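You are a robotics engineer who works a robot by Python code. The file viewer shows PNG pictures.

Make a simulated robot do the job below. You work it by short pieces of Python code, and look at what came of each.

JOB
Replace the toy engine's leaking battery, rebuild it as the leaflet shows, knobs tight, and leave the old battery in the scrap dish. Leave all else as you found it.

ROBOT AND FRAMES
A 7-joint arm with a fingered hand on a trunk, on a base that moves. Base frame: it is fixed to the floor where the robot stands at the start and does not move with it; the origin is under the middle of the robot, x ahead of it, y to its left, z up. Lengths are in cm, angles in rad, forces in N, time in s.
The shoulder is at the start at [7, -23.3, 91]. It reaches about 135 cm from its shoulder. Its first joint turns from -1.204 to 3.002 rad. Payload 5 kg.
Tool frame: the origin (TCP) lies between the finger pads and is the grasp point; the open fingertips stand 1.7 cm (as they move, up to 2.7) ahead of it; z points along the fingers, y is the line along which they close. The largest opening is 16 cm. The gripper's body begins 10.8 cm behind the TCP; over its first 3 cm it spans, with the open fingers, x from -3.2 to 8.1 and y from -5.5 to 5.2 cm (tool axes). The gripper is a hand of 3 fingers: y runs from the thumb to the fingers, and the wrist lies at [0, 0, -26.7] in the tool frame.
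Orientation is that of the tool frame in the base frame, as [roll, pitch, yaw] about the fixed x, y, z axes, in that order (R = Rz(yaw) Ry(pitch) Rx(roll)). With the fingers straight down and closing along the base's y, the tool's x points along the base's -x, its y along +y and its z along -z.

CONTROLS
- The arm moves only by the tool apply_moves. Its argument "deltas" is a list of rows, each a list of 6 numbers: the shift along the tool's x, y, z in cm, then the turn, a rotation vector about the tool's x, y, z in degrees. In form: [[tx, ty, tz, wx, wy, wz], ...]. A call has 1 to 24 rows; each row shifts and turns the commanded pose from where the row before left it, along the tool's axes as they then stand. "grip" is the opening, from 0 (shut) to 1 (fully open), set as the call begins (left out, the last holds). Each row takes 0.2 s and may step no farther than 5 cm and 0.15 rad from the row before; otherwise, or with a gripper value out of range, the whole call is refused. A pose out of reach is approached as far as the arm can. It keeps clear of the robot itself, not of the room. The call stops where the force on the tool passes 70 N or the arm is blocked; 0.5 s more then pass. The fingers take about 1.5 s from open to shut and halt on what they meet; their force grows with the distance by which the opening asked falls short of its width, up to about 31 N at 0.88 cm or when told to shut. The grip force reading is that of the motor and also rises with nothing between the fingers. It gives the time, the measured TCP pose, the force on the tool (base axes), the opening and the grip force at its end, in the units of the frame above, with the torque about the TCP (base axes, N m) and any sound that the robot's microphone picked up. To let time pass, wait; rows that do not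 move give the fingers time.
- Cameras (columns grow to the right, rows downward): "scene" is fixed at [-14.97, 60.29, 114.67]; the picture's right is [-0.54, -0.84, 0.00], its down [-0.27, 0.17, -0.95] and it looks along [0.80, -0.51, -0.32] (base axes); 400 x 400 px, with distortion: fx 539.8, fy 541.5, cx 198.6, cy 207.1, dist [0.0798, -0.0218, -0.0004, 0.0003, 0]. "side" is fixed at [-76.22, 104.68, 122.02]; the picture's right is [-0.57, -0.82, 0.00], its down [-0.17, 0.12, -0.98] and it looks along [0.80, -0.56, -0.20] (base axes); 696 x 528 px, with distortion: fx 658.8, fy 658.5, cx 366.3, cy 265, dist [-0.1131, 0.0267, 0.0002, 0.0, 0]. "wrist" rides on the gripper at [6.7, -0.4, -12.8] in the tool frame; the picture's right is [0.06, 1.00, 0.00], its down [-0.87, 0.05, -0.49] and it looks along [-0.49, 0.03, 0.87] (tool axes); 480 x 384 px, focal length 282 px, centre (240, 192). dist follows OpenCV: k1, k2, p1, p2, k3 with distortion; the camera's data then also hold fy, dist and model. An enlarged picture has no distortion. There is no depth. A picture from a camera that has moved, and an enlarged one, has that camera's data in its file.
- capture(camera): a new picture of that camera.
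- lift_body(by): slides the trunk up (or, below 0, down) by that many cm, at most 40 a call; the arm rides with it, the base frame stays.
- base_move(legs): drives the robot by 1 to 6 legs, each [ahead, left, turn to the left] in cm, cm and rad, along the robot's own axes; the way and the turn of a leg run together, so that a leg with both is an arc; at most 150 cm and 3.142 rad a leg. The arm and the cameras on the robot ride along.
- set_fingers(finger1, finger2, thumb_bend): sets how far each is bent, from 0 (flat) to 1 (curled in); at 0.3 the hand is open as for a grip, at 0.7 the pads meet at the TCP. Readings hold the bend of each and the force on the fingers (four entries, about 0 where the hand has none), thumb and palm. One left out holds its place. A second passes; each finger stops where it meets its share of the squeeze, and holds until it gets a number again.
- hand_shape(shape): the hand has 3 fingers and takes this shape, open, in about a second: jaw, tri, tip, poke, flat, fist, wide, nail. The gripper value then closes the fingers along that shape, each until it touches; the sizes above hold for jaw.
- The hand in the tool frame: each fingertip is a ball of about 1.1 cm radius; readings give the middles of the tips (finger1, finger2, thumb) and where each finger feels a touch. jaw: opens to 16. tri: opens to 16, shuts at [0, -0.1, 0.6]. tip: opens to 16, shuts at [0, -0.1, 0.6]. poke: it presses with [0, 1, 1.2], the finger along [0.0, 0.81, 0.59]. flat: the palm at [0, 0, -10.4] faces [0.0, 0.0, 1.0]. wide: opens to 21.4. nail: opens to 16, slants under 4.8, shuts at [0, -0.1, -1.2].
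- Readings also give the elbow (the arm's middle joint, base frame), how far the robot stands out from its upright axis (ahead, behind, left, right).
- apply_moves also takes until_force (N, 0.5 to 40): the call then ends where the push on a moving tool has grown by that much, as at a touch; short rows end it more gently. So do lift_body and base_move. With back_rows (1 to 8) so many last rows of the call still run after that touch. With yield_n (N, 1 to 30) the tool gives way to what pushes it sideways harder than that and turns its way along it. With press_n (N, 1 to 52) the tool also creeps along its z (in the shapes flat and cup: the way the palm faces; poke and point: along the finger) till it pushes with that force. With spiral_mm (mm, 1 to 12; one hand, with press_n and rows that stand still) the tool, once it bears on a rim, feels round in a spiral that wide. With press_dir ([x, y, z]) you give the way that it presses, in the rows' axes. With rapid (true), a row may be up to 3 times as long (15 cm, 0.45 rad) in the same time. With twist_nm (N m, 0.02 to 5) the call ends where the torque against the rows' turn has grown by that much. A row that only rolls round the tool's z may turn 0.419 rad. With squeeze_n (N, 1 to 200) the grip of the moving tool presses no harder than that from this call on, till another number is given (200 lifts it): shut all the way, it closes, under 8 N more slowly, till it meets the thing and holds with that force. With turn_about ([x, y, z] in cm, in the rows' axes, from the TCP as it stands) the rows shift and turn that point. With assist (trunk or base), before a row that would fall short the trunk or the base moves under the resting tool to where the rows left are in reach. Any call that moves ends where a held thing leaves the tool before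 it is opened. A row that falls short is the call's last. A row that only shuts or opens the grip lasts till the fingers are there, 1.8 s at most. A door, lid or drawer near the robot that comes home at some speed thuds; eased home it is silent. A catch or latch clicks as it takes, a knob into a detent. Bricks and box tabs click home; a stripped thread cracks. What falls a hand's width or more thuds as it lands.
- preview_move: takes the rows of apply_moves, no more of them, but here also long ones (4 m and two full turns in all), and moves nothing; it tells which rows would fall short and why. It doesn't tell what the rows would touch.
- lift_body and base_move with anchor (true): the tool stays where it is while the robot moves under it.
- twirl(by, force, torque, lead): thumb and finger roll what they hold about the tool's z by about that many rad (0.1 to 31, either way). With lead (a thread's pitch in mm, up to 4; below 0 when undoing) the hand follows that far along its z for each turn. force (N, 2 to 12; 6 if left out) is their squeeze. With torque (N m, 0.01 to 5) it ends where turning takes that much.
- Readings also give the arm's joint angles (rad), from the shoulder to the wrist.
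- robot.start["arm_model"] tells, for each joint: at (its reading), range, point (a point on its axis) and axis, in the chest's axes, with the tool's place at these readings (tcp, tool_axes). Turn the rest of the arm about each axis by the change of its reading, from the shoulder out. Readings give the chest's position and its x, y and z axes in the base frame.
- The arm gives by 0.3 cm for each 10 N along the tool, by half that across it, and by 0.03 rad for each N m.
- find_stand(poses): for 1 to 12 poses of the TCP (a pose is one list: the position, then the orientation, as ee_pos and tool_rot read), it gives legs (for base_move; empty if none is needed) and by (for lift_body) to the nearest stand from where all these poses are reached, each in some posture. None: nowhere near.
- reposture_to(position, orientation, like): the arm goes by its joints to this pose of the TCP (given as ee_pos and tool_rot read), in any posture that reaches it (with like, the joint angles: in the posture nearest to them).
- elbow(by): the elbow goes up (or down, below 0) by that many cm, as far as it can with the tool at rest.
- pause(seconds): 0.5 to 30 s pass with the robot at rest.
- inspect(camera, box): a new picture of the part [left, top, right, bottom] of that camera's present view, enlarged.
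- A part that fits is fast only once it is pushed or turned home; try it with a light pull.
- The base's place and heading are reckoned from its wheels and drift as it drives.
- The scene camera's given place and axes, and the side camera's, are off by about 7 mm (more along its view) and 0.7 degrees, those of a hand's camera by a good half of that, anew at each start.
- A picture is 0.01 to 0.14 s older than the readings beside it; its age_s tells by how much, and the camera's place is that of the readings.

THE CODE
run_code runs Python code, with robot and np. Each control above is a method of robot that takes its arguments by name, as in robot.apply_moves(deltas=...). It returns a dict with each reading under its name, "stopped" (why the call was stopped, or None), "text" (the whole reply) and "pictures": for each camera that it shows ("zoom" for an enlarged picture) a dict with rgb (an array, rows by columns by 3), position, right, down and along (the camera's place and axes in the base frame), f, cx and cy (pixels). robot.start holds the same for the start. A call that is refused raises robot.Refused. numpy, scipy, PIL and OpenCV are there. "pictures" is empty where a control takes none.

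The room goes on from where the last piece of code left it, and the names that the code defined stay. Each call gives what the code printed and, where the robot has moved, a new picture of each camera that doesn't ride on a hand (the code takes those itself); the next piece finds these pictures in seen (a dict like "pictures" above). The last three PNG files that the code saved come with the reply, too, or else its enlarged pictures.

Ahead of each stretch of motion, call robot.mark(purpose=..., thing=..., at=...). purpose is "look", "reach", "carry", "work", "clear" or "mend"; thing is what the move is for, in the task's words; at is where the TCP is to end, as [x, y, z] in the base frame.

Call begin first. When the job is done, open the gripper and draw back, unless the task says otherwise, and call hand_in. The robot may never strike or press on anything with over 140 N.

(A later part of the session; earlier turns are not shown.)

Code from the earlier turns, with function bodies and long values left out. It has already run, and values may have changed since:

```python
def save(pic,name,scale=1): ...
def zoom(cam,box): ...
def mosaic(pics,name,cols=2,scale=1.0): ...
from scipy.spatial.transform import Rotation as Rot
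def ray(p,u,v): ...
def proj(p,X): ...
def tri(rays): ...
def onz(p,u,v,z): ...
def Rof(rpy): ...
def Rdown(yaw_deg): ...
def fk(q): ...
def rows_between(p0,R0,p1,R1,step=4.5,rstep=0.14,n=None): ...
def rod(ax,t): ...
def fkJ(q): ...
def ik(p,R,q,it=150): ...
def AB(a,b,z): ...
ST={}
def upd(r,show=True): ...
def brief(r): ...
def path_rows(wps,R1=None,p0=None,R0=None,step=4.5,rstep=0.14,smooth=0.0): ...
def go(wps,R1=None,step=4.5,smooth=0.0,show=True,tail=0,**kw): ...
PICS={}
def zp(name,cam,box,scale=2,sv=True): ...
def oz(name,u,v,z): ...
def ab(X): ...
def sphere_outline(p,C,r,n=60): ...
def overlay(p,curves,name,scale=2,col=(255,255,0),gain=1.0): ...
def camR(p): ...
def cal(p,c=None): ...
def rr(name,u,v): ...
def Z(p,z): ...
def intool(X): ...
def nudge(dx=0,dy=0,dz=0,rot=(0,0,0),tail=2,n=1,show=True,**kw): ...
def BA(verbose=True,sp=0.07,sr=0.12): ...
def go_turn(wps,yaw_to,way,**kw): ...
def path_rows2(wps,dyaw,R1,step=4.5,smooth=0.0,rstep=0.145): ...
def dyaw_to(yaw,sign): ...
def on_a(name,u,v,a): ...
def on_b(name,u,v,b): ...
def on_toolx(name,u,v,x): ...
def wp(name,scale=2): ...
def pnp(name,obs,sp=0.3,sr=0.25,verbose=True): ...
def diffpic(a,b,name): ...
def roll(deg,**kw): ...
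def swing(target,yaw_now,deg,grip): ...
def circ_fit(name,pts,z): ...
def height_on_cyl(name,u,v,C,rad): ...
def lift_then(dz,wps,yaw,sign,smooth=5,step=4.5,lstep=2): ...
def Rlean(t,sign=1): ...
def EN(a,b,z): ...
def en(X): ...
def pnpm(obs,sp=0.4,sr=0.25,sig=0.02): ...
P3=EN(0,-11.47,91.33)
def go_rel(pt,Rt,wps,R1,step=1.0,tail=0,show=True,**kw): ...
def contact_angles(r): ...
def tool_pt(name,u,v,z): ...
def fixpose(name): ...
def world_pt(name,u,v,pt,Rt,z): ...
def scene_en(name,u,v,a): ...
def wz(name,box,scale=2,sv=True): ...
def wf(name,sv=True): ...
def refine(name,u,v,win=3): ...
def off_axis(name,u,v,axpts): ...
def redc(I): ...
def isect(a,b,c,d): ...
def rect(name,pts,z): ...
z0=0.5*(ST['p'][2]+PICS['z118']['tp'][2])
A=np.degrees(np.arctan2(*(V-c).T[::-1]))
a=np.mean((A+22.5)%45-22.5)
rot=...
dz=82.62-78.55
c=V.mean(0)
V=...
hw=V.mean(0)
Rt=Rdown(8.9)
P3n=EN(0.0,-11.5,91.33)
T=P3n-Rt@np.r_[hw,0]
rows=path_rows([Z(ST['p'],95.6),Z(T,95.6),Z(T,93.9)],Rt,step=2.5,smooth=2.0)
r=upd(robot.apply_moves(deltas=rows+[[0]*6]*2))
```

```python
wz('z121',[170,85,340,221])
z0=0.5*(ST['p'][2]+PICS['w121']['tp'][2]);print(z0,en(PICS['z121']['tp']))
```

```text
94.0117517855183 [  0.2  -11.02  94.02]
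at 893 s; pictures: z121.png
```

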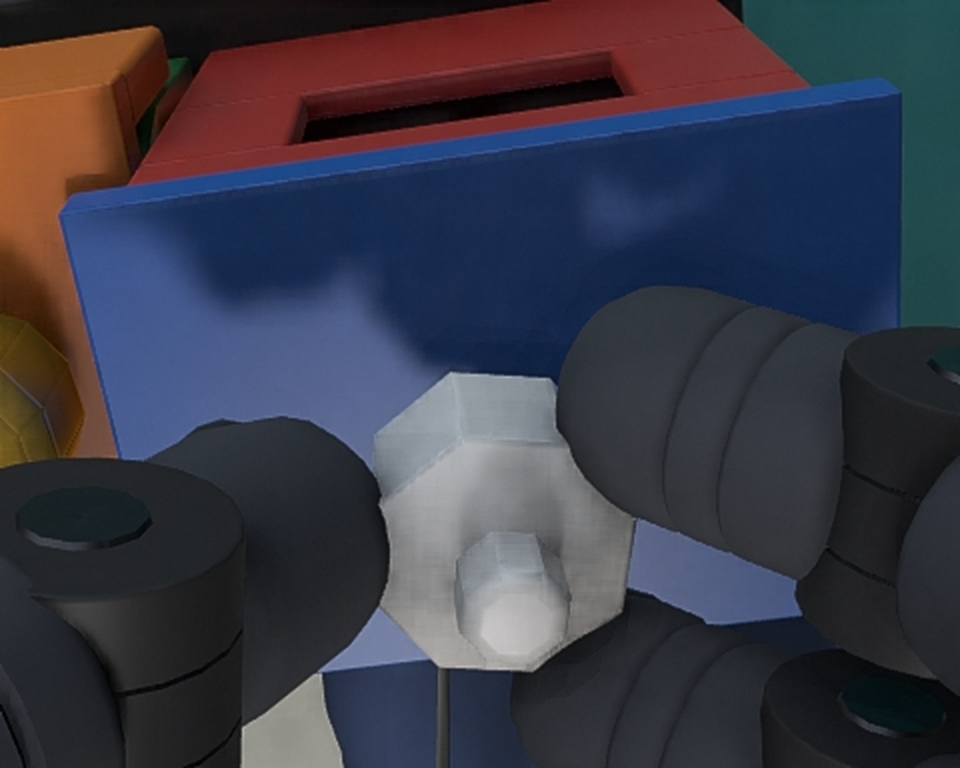

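```python
zt=z0-90.03
a=tool_pt('z121',60,216,zt);b=tool_pt('z121',902,96,zt);e=(b-a)/np.linalg.norm(b-a);n=np.array([-e[1],e[0],0]);n=n if n[0]<0 else -n
f1=tool_pt('z121',380,668,zt);f2=tool_pt('z121',760,621,zt);w=np.mean([(f1-a)@n,(f2-a)@n]);cr=(a+b)/2+n*w/2;print('roof',np.linalg.norm(b-a),w,cr)
up=PICS['z121']['tR'].T@np.array([0,0,1.]);print('post tip',cr+up*1.3,up)
b1=tool_pt('z121',452,372,1.87);b2=tool_pt('z121',552,378,1.87);print('base',(b1+b2)/2-[1.145,0,0])
V=np.array([tool_pt('z121',u,v,0.25)[:2] for u,v in[(459,437),(568,444),(635,517),(622,612),(535,672),(441,667),(380,600),(381,502)]]);print(V.mean(0))
print('right dirs in tool',PICS['z121']['tR'].T@np.array([-0.515,-0.857,0]),PICS['z121']['tR'].T@np.array([-0.436,-0.9,0]))
```

```text
roof 8.70260769198933 5.926571731771156 [-0.22  0.61  3.98]
post tip [-0.23  0.59  2.68] [-0.   -0.01 -1.  ]
base [-0.02  0.33  1.87]
[-0.02  0.35]
right dirs in tool [-0.64  0.77 -0.01] [-0.57  0.82 -0.01]
at 893 s; pictures: none, as the robot has not moved
```

```python
rows=[[-0.17,0.2,0.25,0,0,0],[0,0,0.15,0,0,0]]+[[0,0,0.2,0,0,0]]*7
r=upd(robot.apply_moves(deltas=rows,until_force=2.5));print(en(ST['p']),r['fingertips'],contact_angles(r))
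wz('z122',[170,85,340,221]);zp('d122','side',[300,255,345,300]);zp('s122','scene',[100,170,170,240])
```

```text
t 896.0 p [45.43, 31.02, 92.31] rot [-3.132, 0.001, 0.152] F [-0.4, -0.5, -1.5] T [0.0, 0.0, -0.01] gap 1.42 gf 8.5 ff [4.7, 3.7, 0.0, 0.0, 7.6, 0.0] stop stopped in row 9: the force on the tool changed by as much as was asked; the commanded pose now lies on the row's line, as far along as the tool got ['touch: [[0.99, 1.0, 0.33], [-0.9, 1.04, 0.42], [0.13, -0.97, 0.33]]', "joints allow a turn about the tool's z of: [3.84, -2.094]", "stopped in row 9: the force on the tool changed by as much as was asked; the commanded pose now lies on the row's line, as far along as the tool got"]
[ -0.1  -11.38  92.31] [[1.53, 1.58, 0.66], [-1.51, 1.56, 0.46], [0.01, -1.94, 0.48]] [-29.6, -4.4, -8.8]
at 896 s; pictures: scene, side, z122.png, d122.png, s122.png
```

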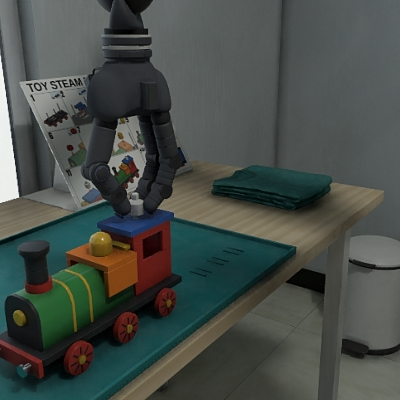

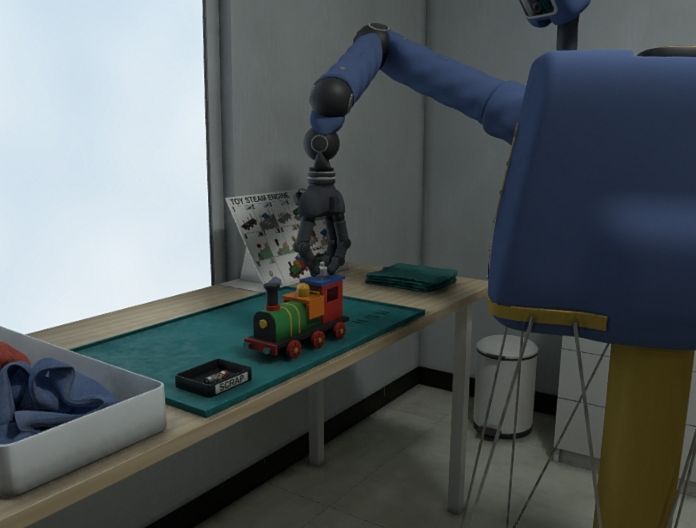

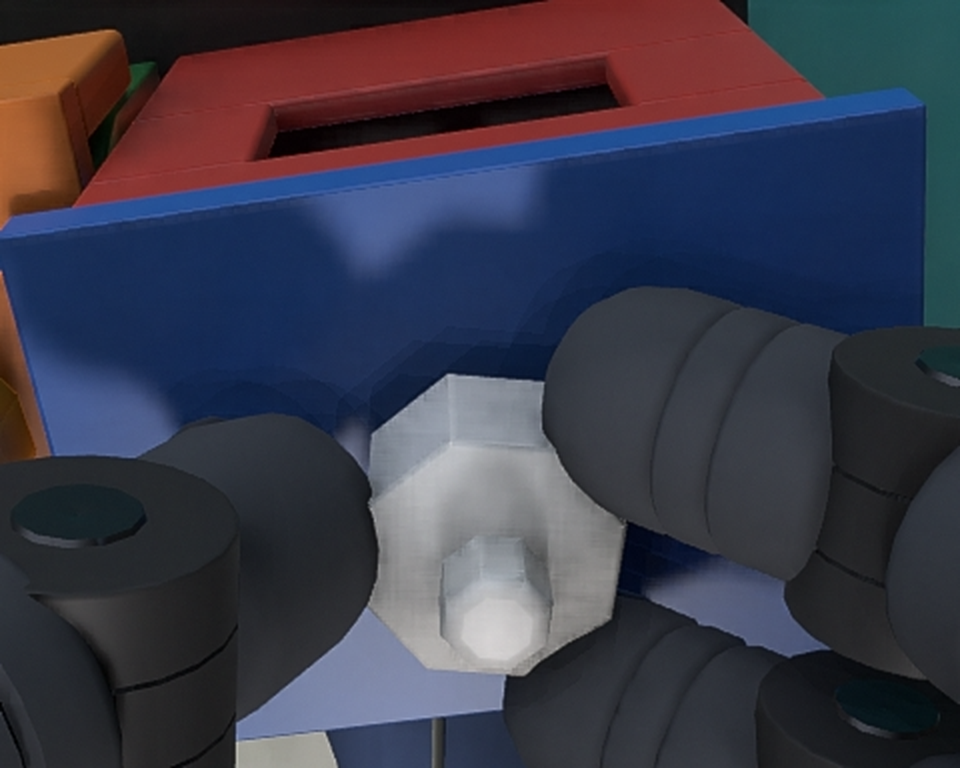

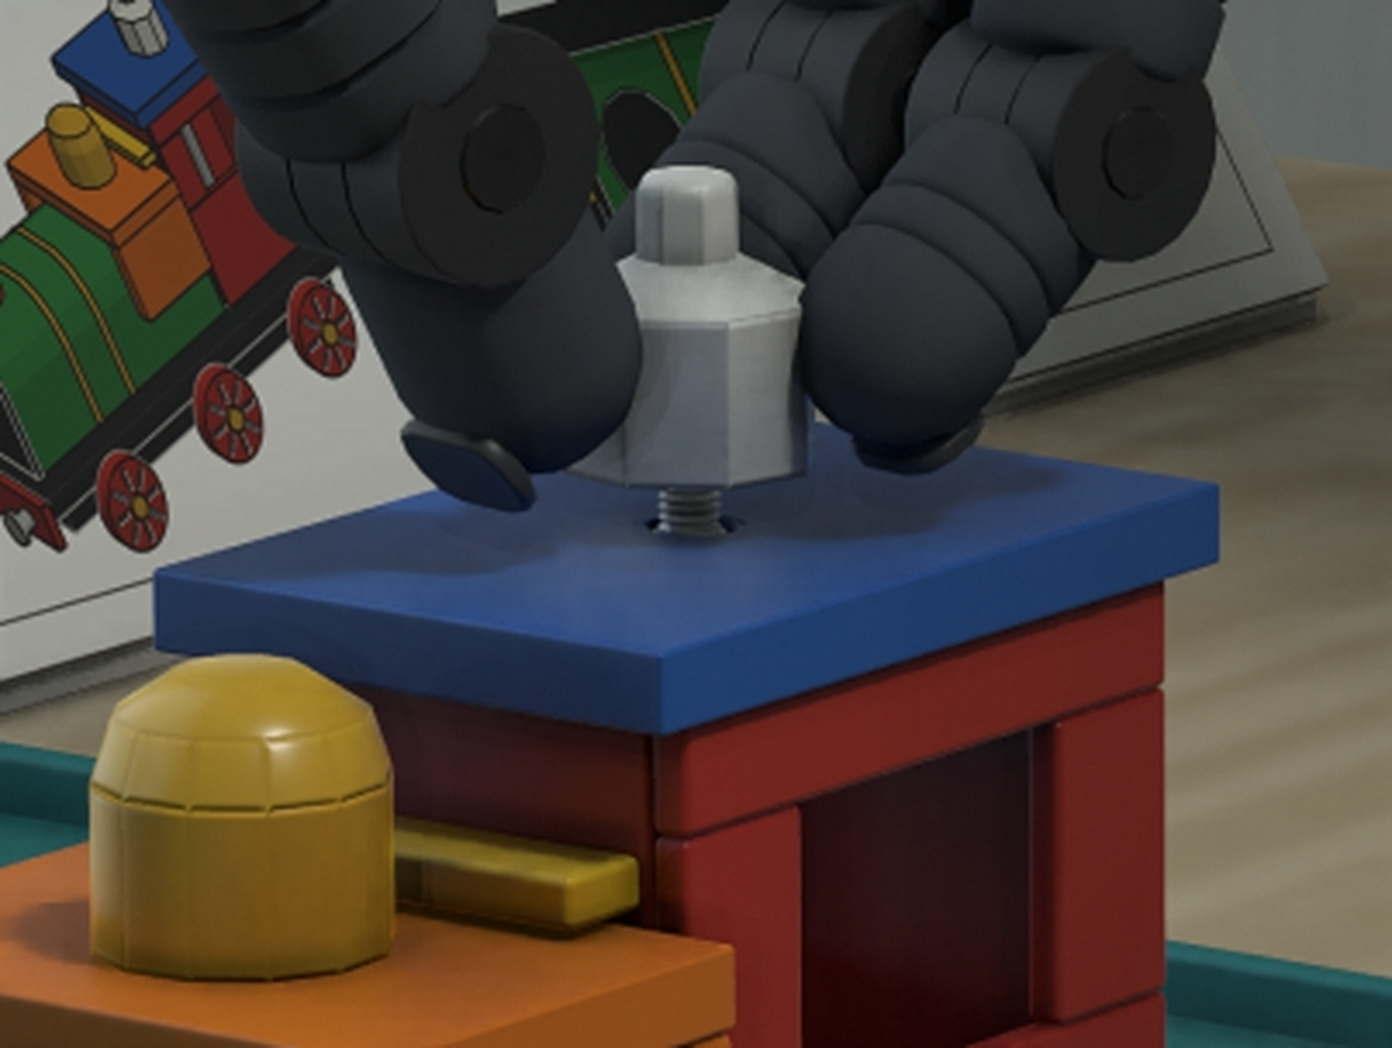

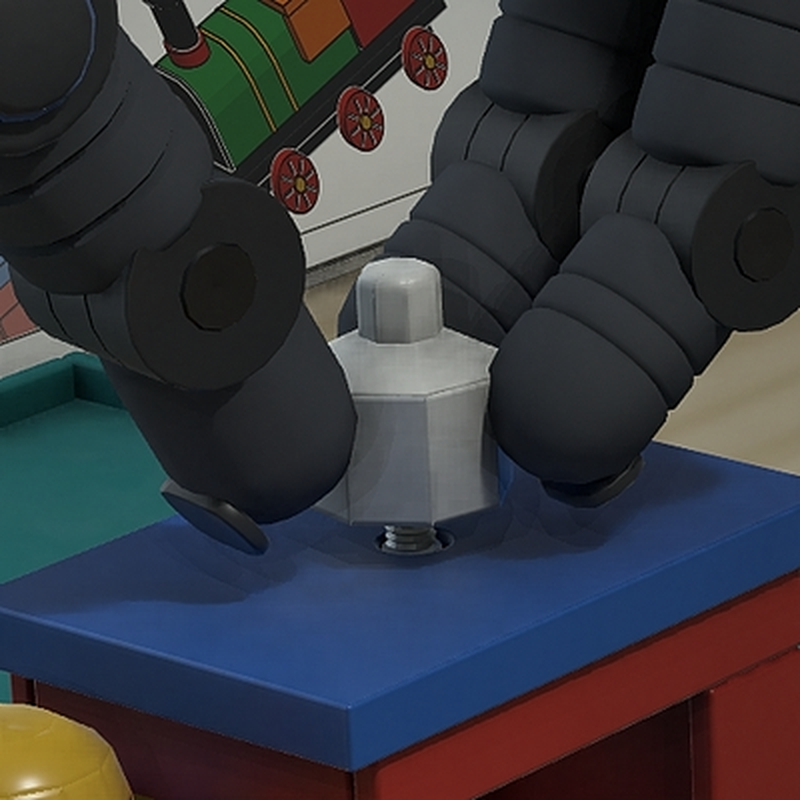

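```python
robot.mark(purpose='work',thing='whistle knob',at=list(map(float,Z(P3n,92.0))))
r=upd(robot.apply_moves(deltas=[[0]*6,[-0.03,0.15,-0.15,0,0,0],[0]*6],grip=0.16),False);print(en(ST['p']),r['fingertips'],r['text'].split('joint angles')[1][:90])
wz('z123',[170,85,340,221])
r=upd(robot.twirl(by=15.7,lead=1.4,force=6,torque=0.15),False);print(r['text']);print(en(ST['p']))
wz('z124',[170,85,340,221]);zp('d124','side',[300,255,345,300])
```

```text
[  0.01 -11.54  92.51] [[1.47, 2.23, 0.59], [-1.46, 2.27, 0.53], [-0.01, -2.42, 0.47]] : [2.049, 0.412, -1.944, 2.265, -1.157, 0.218, -0.831]
elbow: [69.32, -1.08, 144.13]
joint
t: 947.5
ee_pos: [45.4, 30.82, 91.89]
tool_rot: [3.13, 0.004, -2.99]
ft_force: [1.1, -0.4, 0.4]
mean force: [-0.07, 0.06, 0.4]
wrist_torque: [0.0, 0.0, 0.0]
finger_gap: 2.18
grip_force: 0.0
shape: tip
bend: [0.66, 0.66, 0.63]
finger forces: [0.0, 0.0, 0.1, 0.0, 0.3, 0.1]
fingertips: [[1.5, 1.93, 0.63], [-1.52, 1.97, 0.67], [0.09, -2.58, 0.52]]
touch: [-, -, [0.7, -2.95, 1.87]]
joint angles: [1.789, 0.461, -1.648, 2.257, -1.463, 0.15, 2.293]
elbow: [73.51, -1.26, 131.78]
trunk travel left (down, up): [-60.1, 33.9]
robot x, y, heading: [-0.09, 0.32, 0.645]
stands out: [66.6, 28.0, 28.0, 52.9]
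chest position: [0.68, -0.04, 121.01]
chest axes: [[0.7994, 0.6007, -0.0043], [-0.6007, 0.7995, 0.0028], [0.0052, 0.0004, 1.0]]
fingers rolled: 15.708
strokes: 6
[ -0.2  -11.56  91.89]
at 948 s; pictures: scene, side, z123.png, z124.png, d124.png
```

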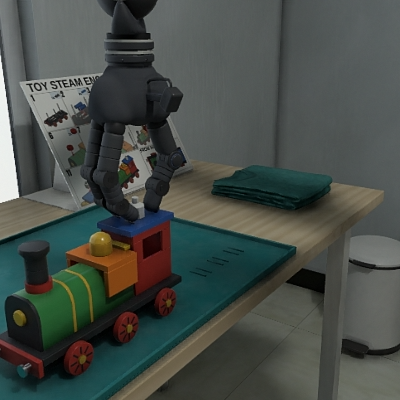

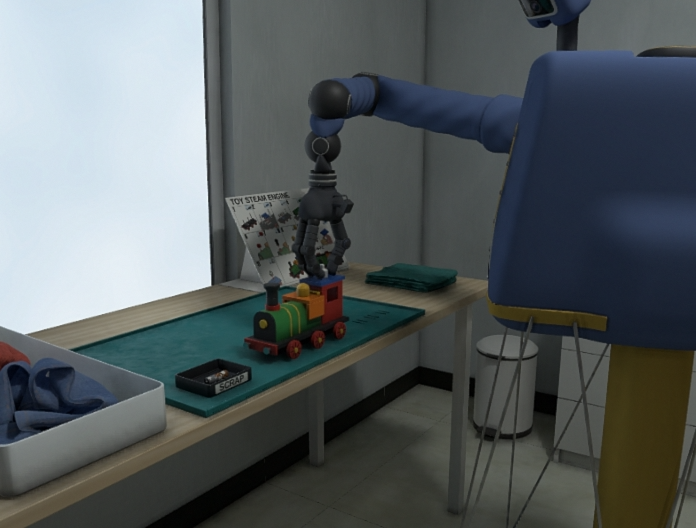

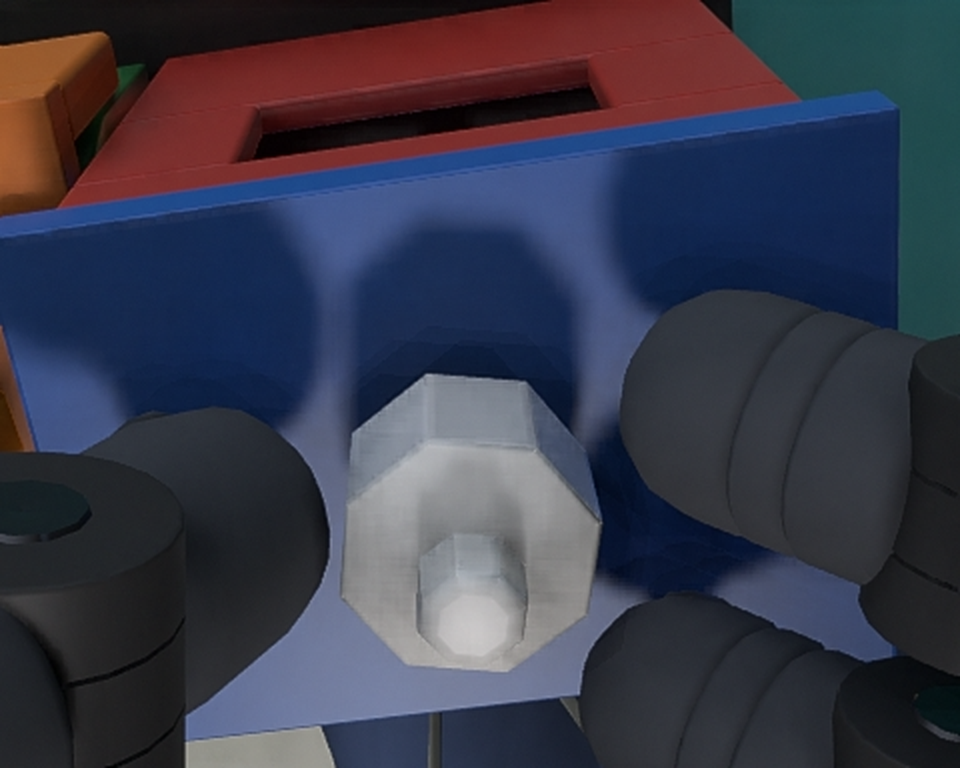

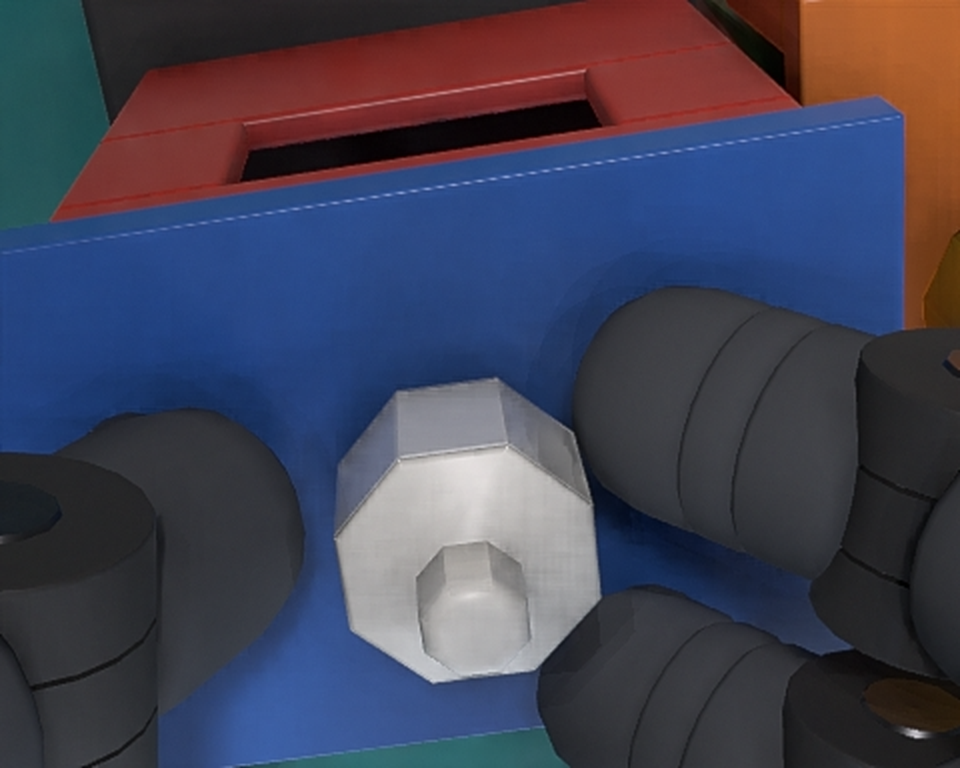

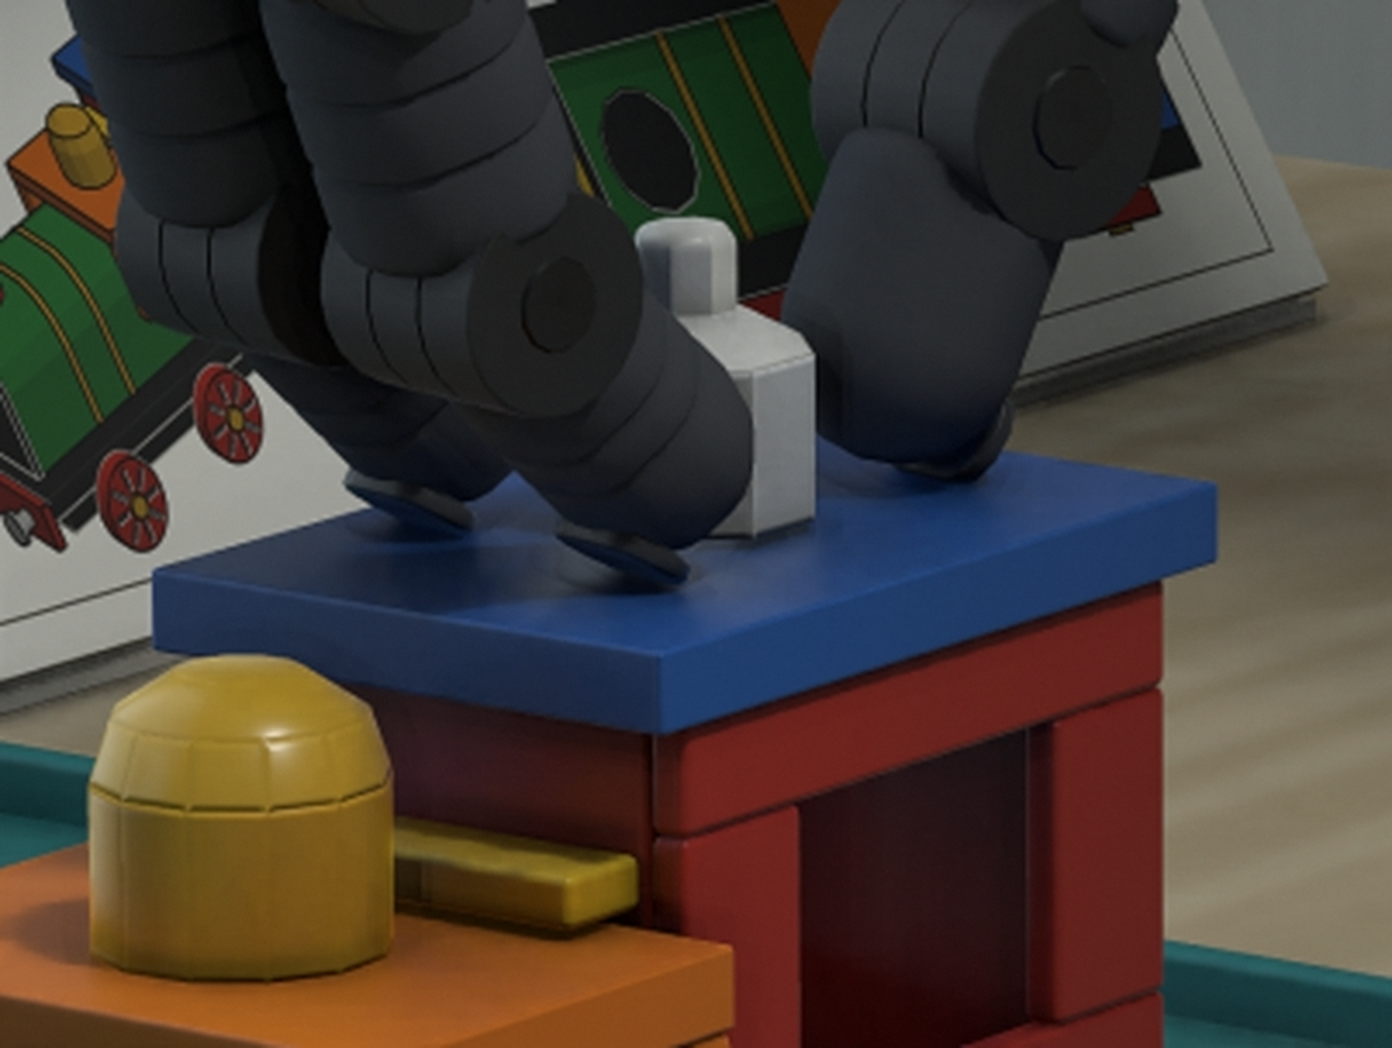

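```python
r=upd(robot.apply_moves(deltas=[[-0.08,0.0,-0.35,0,0,0]]),False);print(en(ST['p']))
r=upd(robot.elbow(by=11),False);print(en(ST['p']),r['text'].split('joint angles')[1][:60])
r=upd(robot.twirl(by=9.4,lead=0.8,force=7,torque=0.15),False);print(r['text']);print(en(ST['p']))
wz('z125',[170,85,340,221]);zp('d125','side',[300,255,345,300]);zp('s125','scene',[100,170,170,240])
```

```text
[ -0.16 -11.56  92.26]
[ -0.13 -11.57  92.24] : [2.044, 0.41, -1.943, 2.267, -1.166, 0.209, 2.314]
elbow: 
t: 999.9
ee_pos: [45.57, 30.73, 91.84]
tool_rot: [3.139, 0.013, -1.104]
ft_force: [3.8, 0.9, 0.7]
mean force: [1.0, 0.23, 0.18]
wrist_torque: [-0.01, -0.05, 0.02]
finger_gap: 1.82
grip_force: 0.0
shape: tip
bend: [0.69, 0.66, 0.65]
finger forces: [0.8, 0.8, 0.0, 0.0, 4.5, 0.1]
fingertips: [[1.49, 1.32, 0.46], [-1.59, 1.78, 0.61], [0.04, -2.26, 0.38]]
touch: [[0.8, 0.84, 0.43], [-0.99, 0.92, 0.61], [-0.04, -1.09, 0.41]]
joint angles: [1.787, 0.468, -1.644, 2.257, -1.457, 0.157, 0.401]
elbow: [73.16, -1.75, 131.8]
trunk travel left (down, up): [-60.0, 34.0]
robot x, y, heading: [-0.09, 0.32, 0.645]
stands out: [66.5, 28.0, 28.0, 53.3]
chest position: [0.55, 0.11, 121.09]
chest axes: [[0.7994, 0.6007, -0.0046], [-0.6007, 0.7995, 0.003], [0.0055, 0.0004, 1.0]]
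fingers rolled: 4.294
strokes: 6
stopped: the twist at the wrist rose to the torque asked for
[ -0.08 -11.7   91.84]
at 1000 s; pictures: scene, side, z125.png, d125.png, s125.png
```

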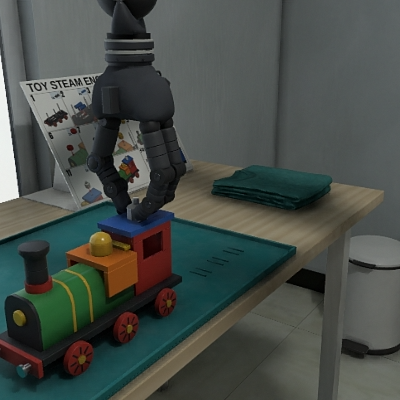

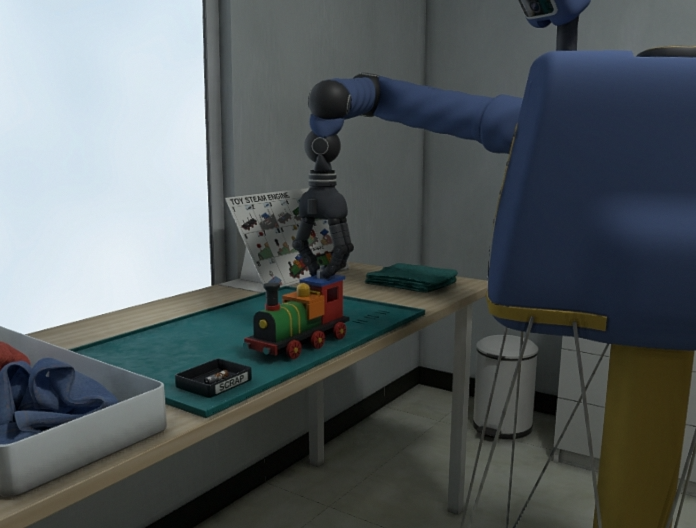

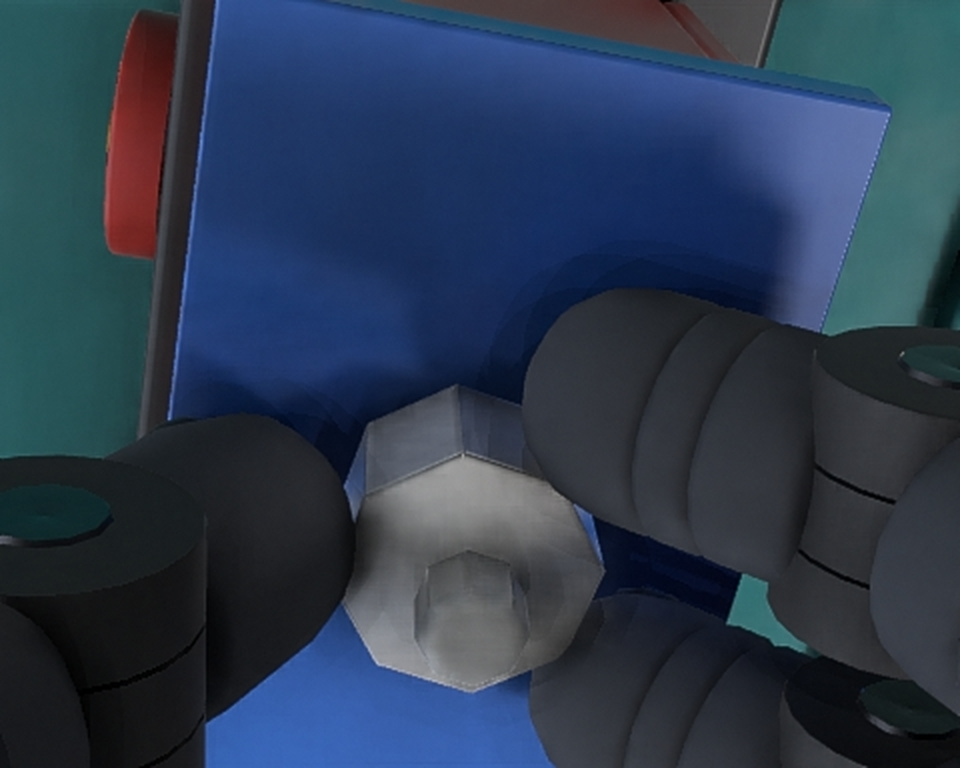

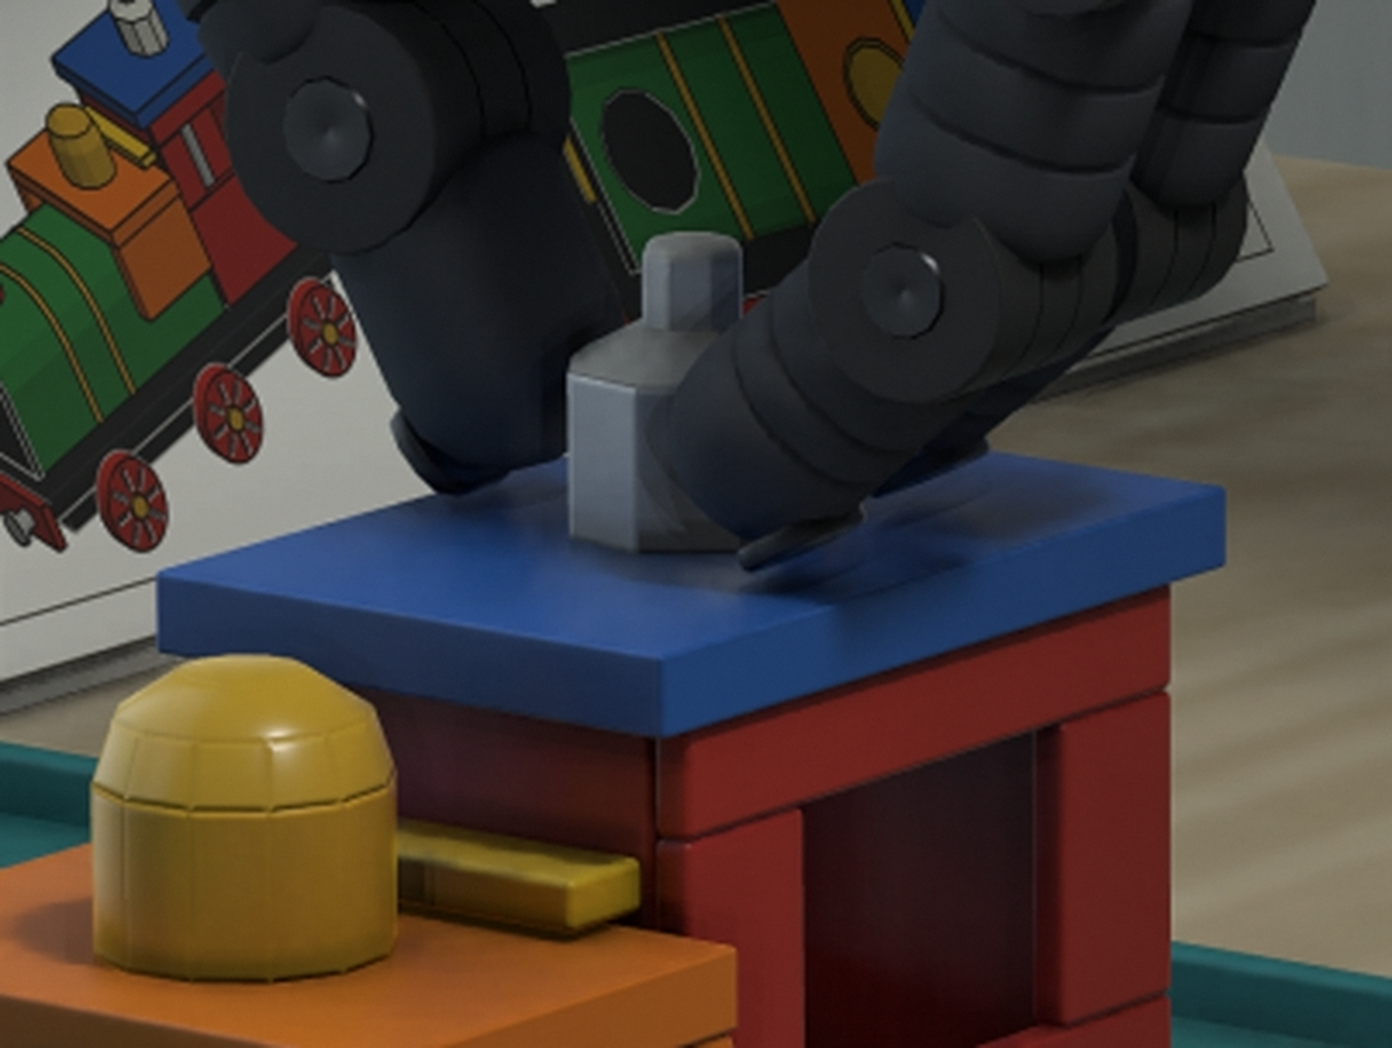

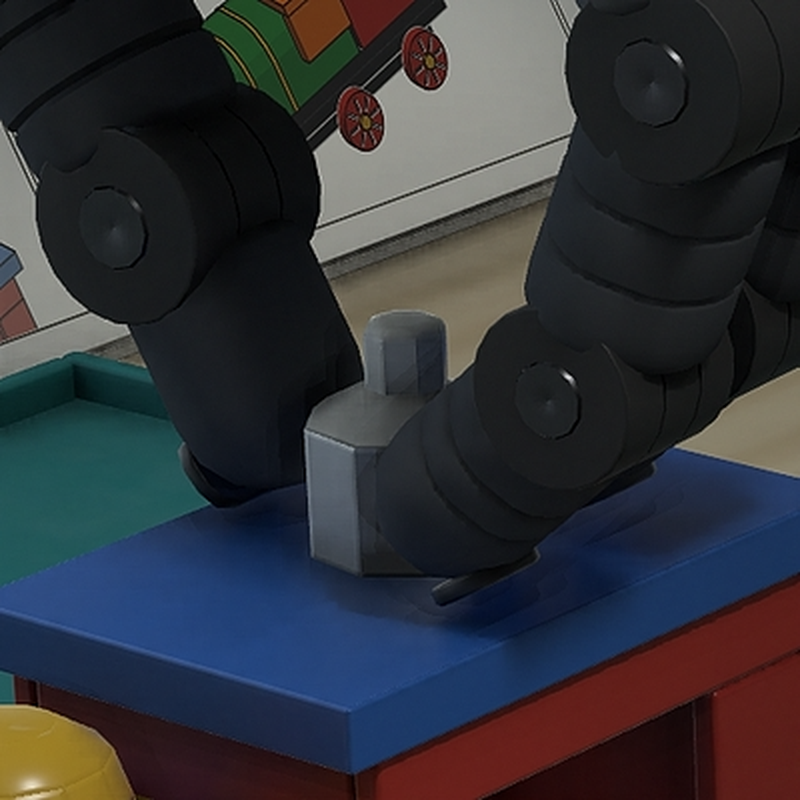

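```python
F=EN(-7,-12,110)
robot.mark(purpose='clear',thing='whistle knob',at=list(map(float,F)))
r=upd(robot.apply_moves(deltas=[[0,0,-0.1,0,0,0],[0,0,-0.6,0,0,0],[0,0,-1.8,0,0,0]],grip=0.28),False)
r=go([Z(ST['p'],102),F],Rdown(291),smooth=4,step=3.5,grip=1.0,tail=2)
zp('sF','scene',[0,190,200,390]);save(PICS['sE'],'a.png',2);wf('wF')
```

```text
t 1003.4 p [39.3, 27.81, 109.9] rot [-3.139, -0.006, -1.199] F [-0.3, -0.1, 0.3] T [0.03, 0.02, -0.01] gap 15.93 gf 0.1 ff [0.0, 0.1, 0.0, 0.0, 0.0, 0.0] stop None ['mean force: [-0.29, 0.14, 0.09]', "joints allow a turn about the tool's z of: [2.269, -3.665]"]
at 1003 s; pictures: scene, side, sF.png, a.png, wF.png
```

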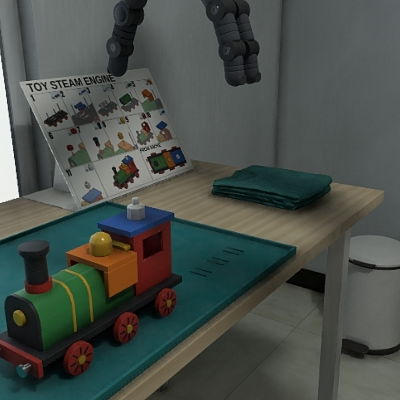

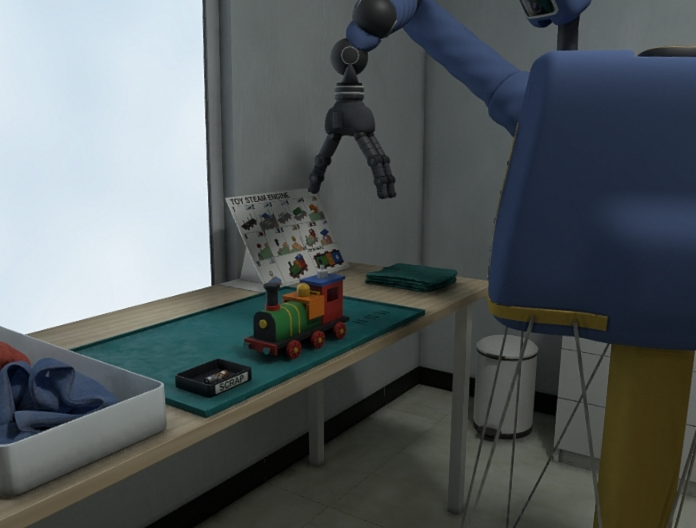

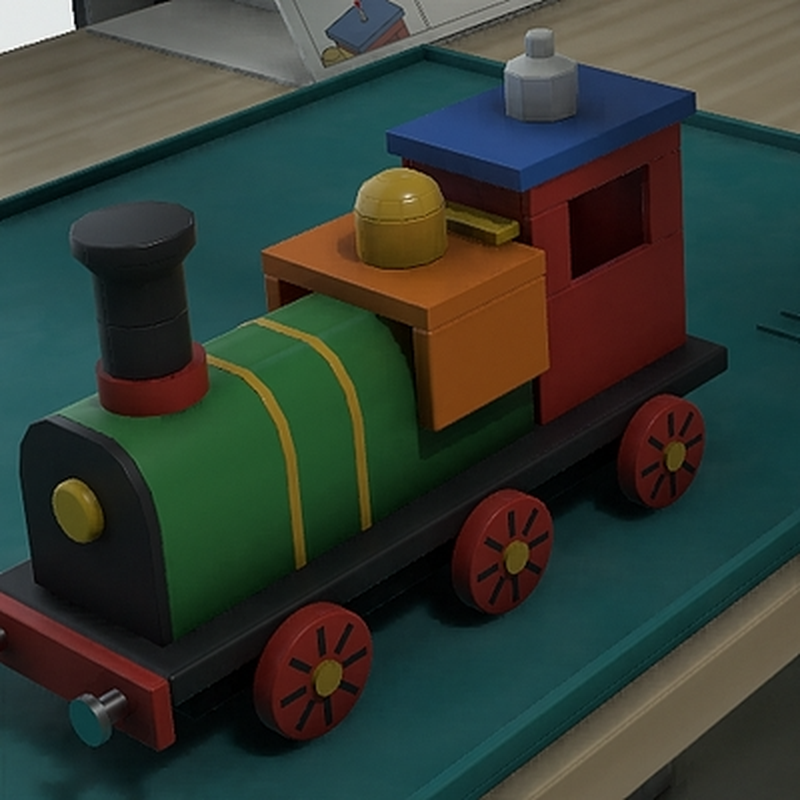

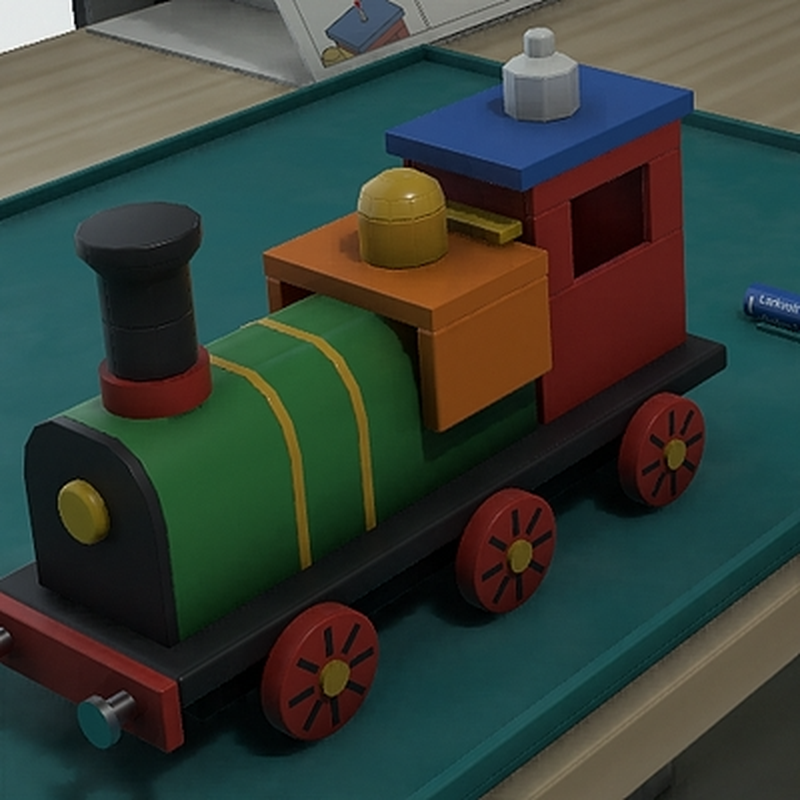

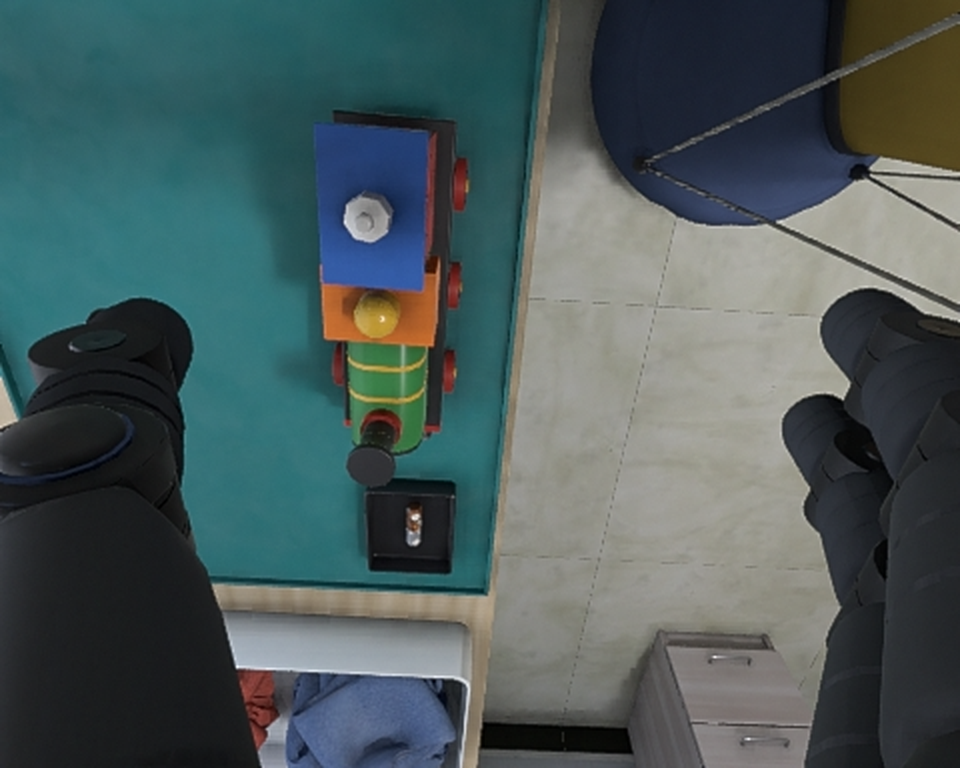

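```python
zp('sLeaf','scene',[15,60,200,215],scale=3)
mosaic([robot.start['pictures']['side'],robot.capture(camera='side')['pictures']['side']],'a.png',2,1.0)
zp('dF','side',[165,255,365,405])
```

```text
at 1003 s; pictures: sLeaf.png, a.png, dF.png
```

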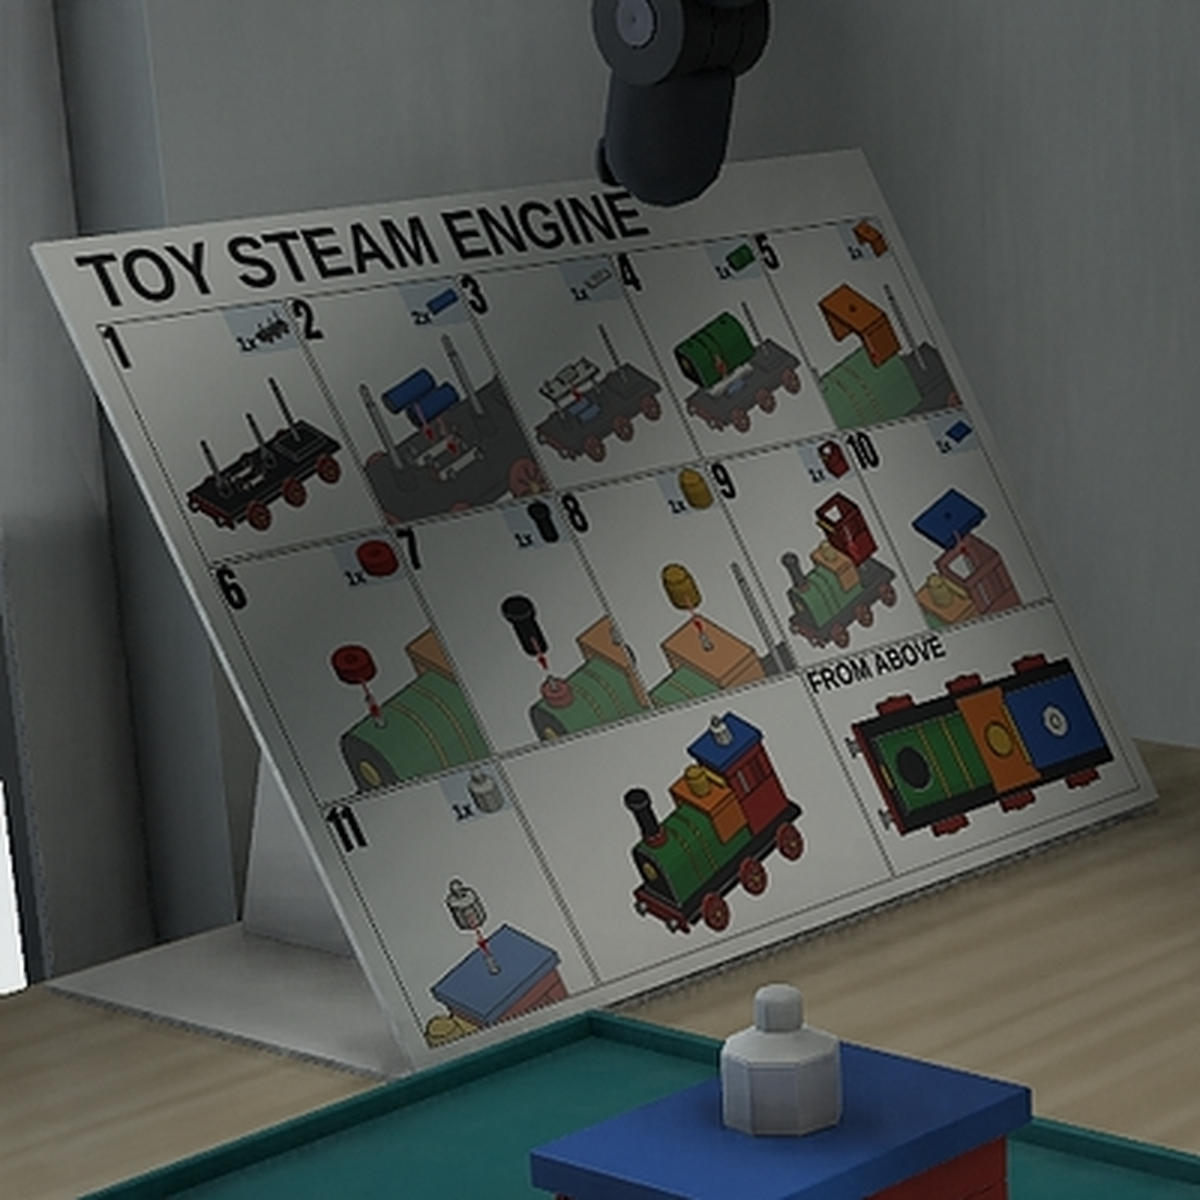

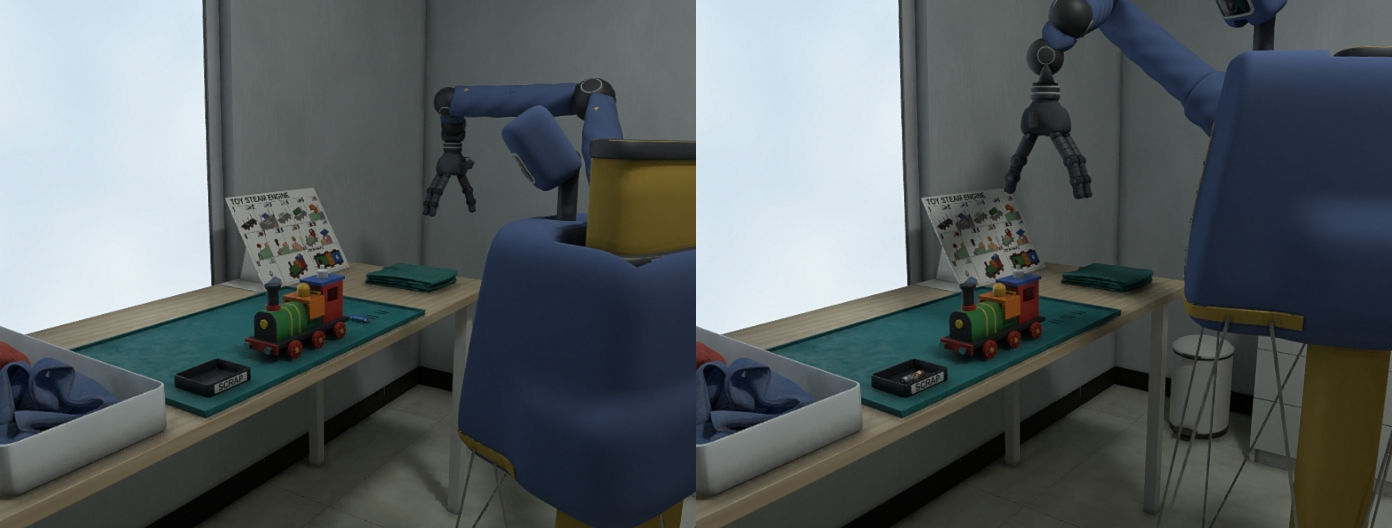

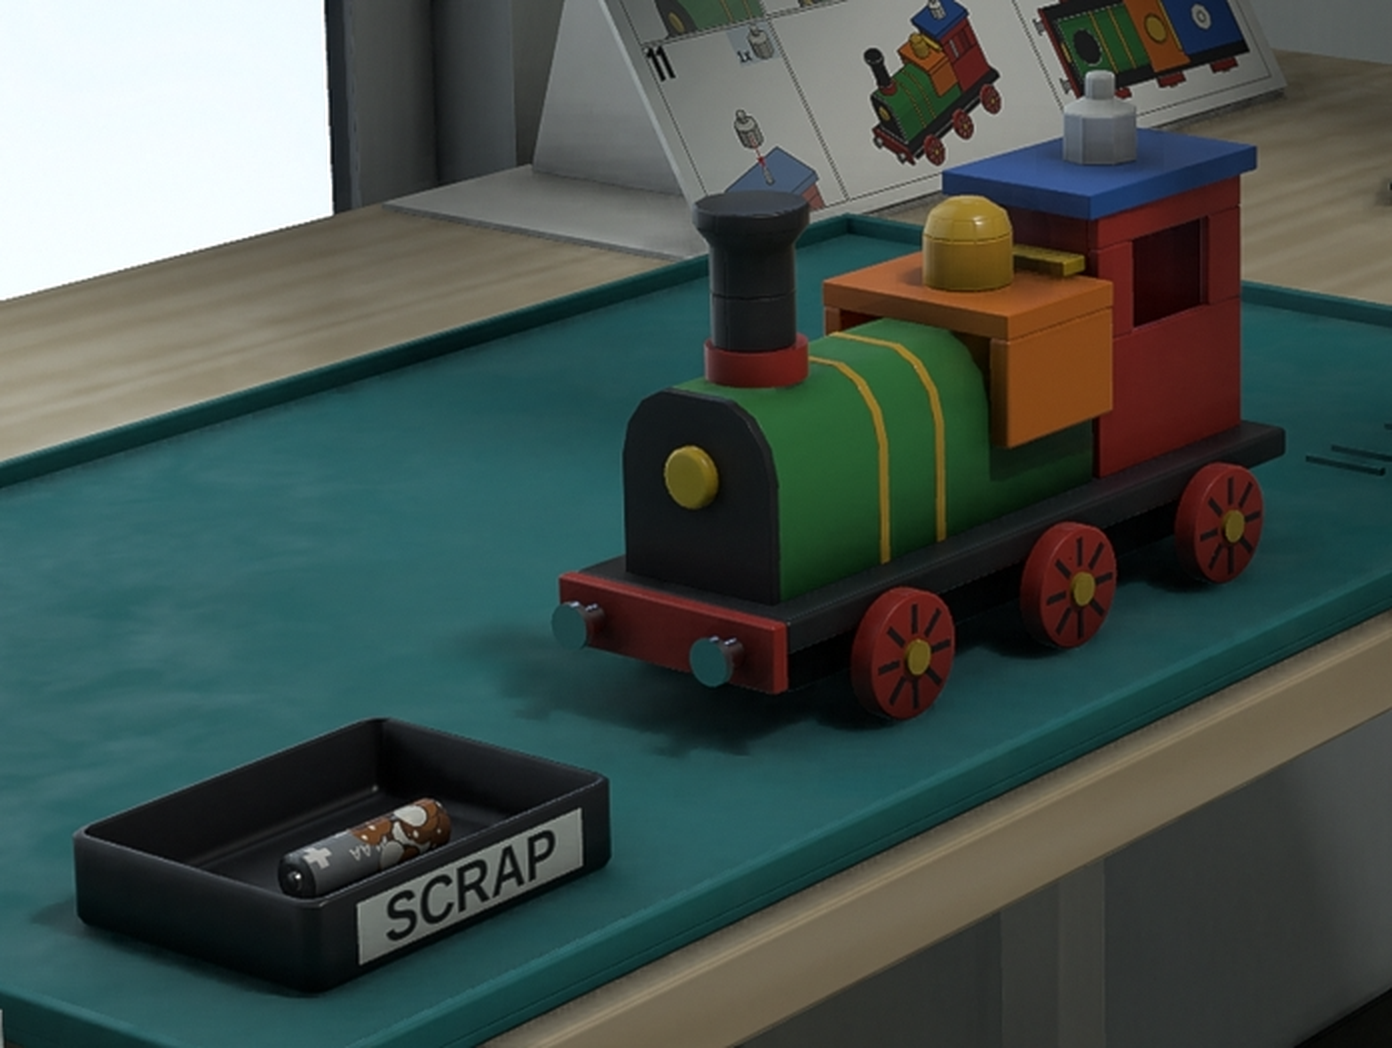

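Request:
hand_in()

```text
Handed in.
```

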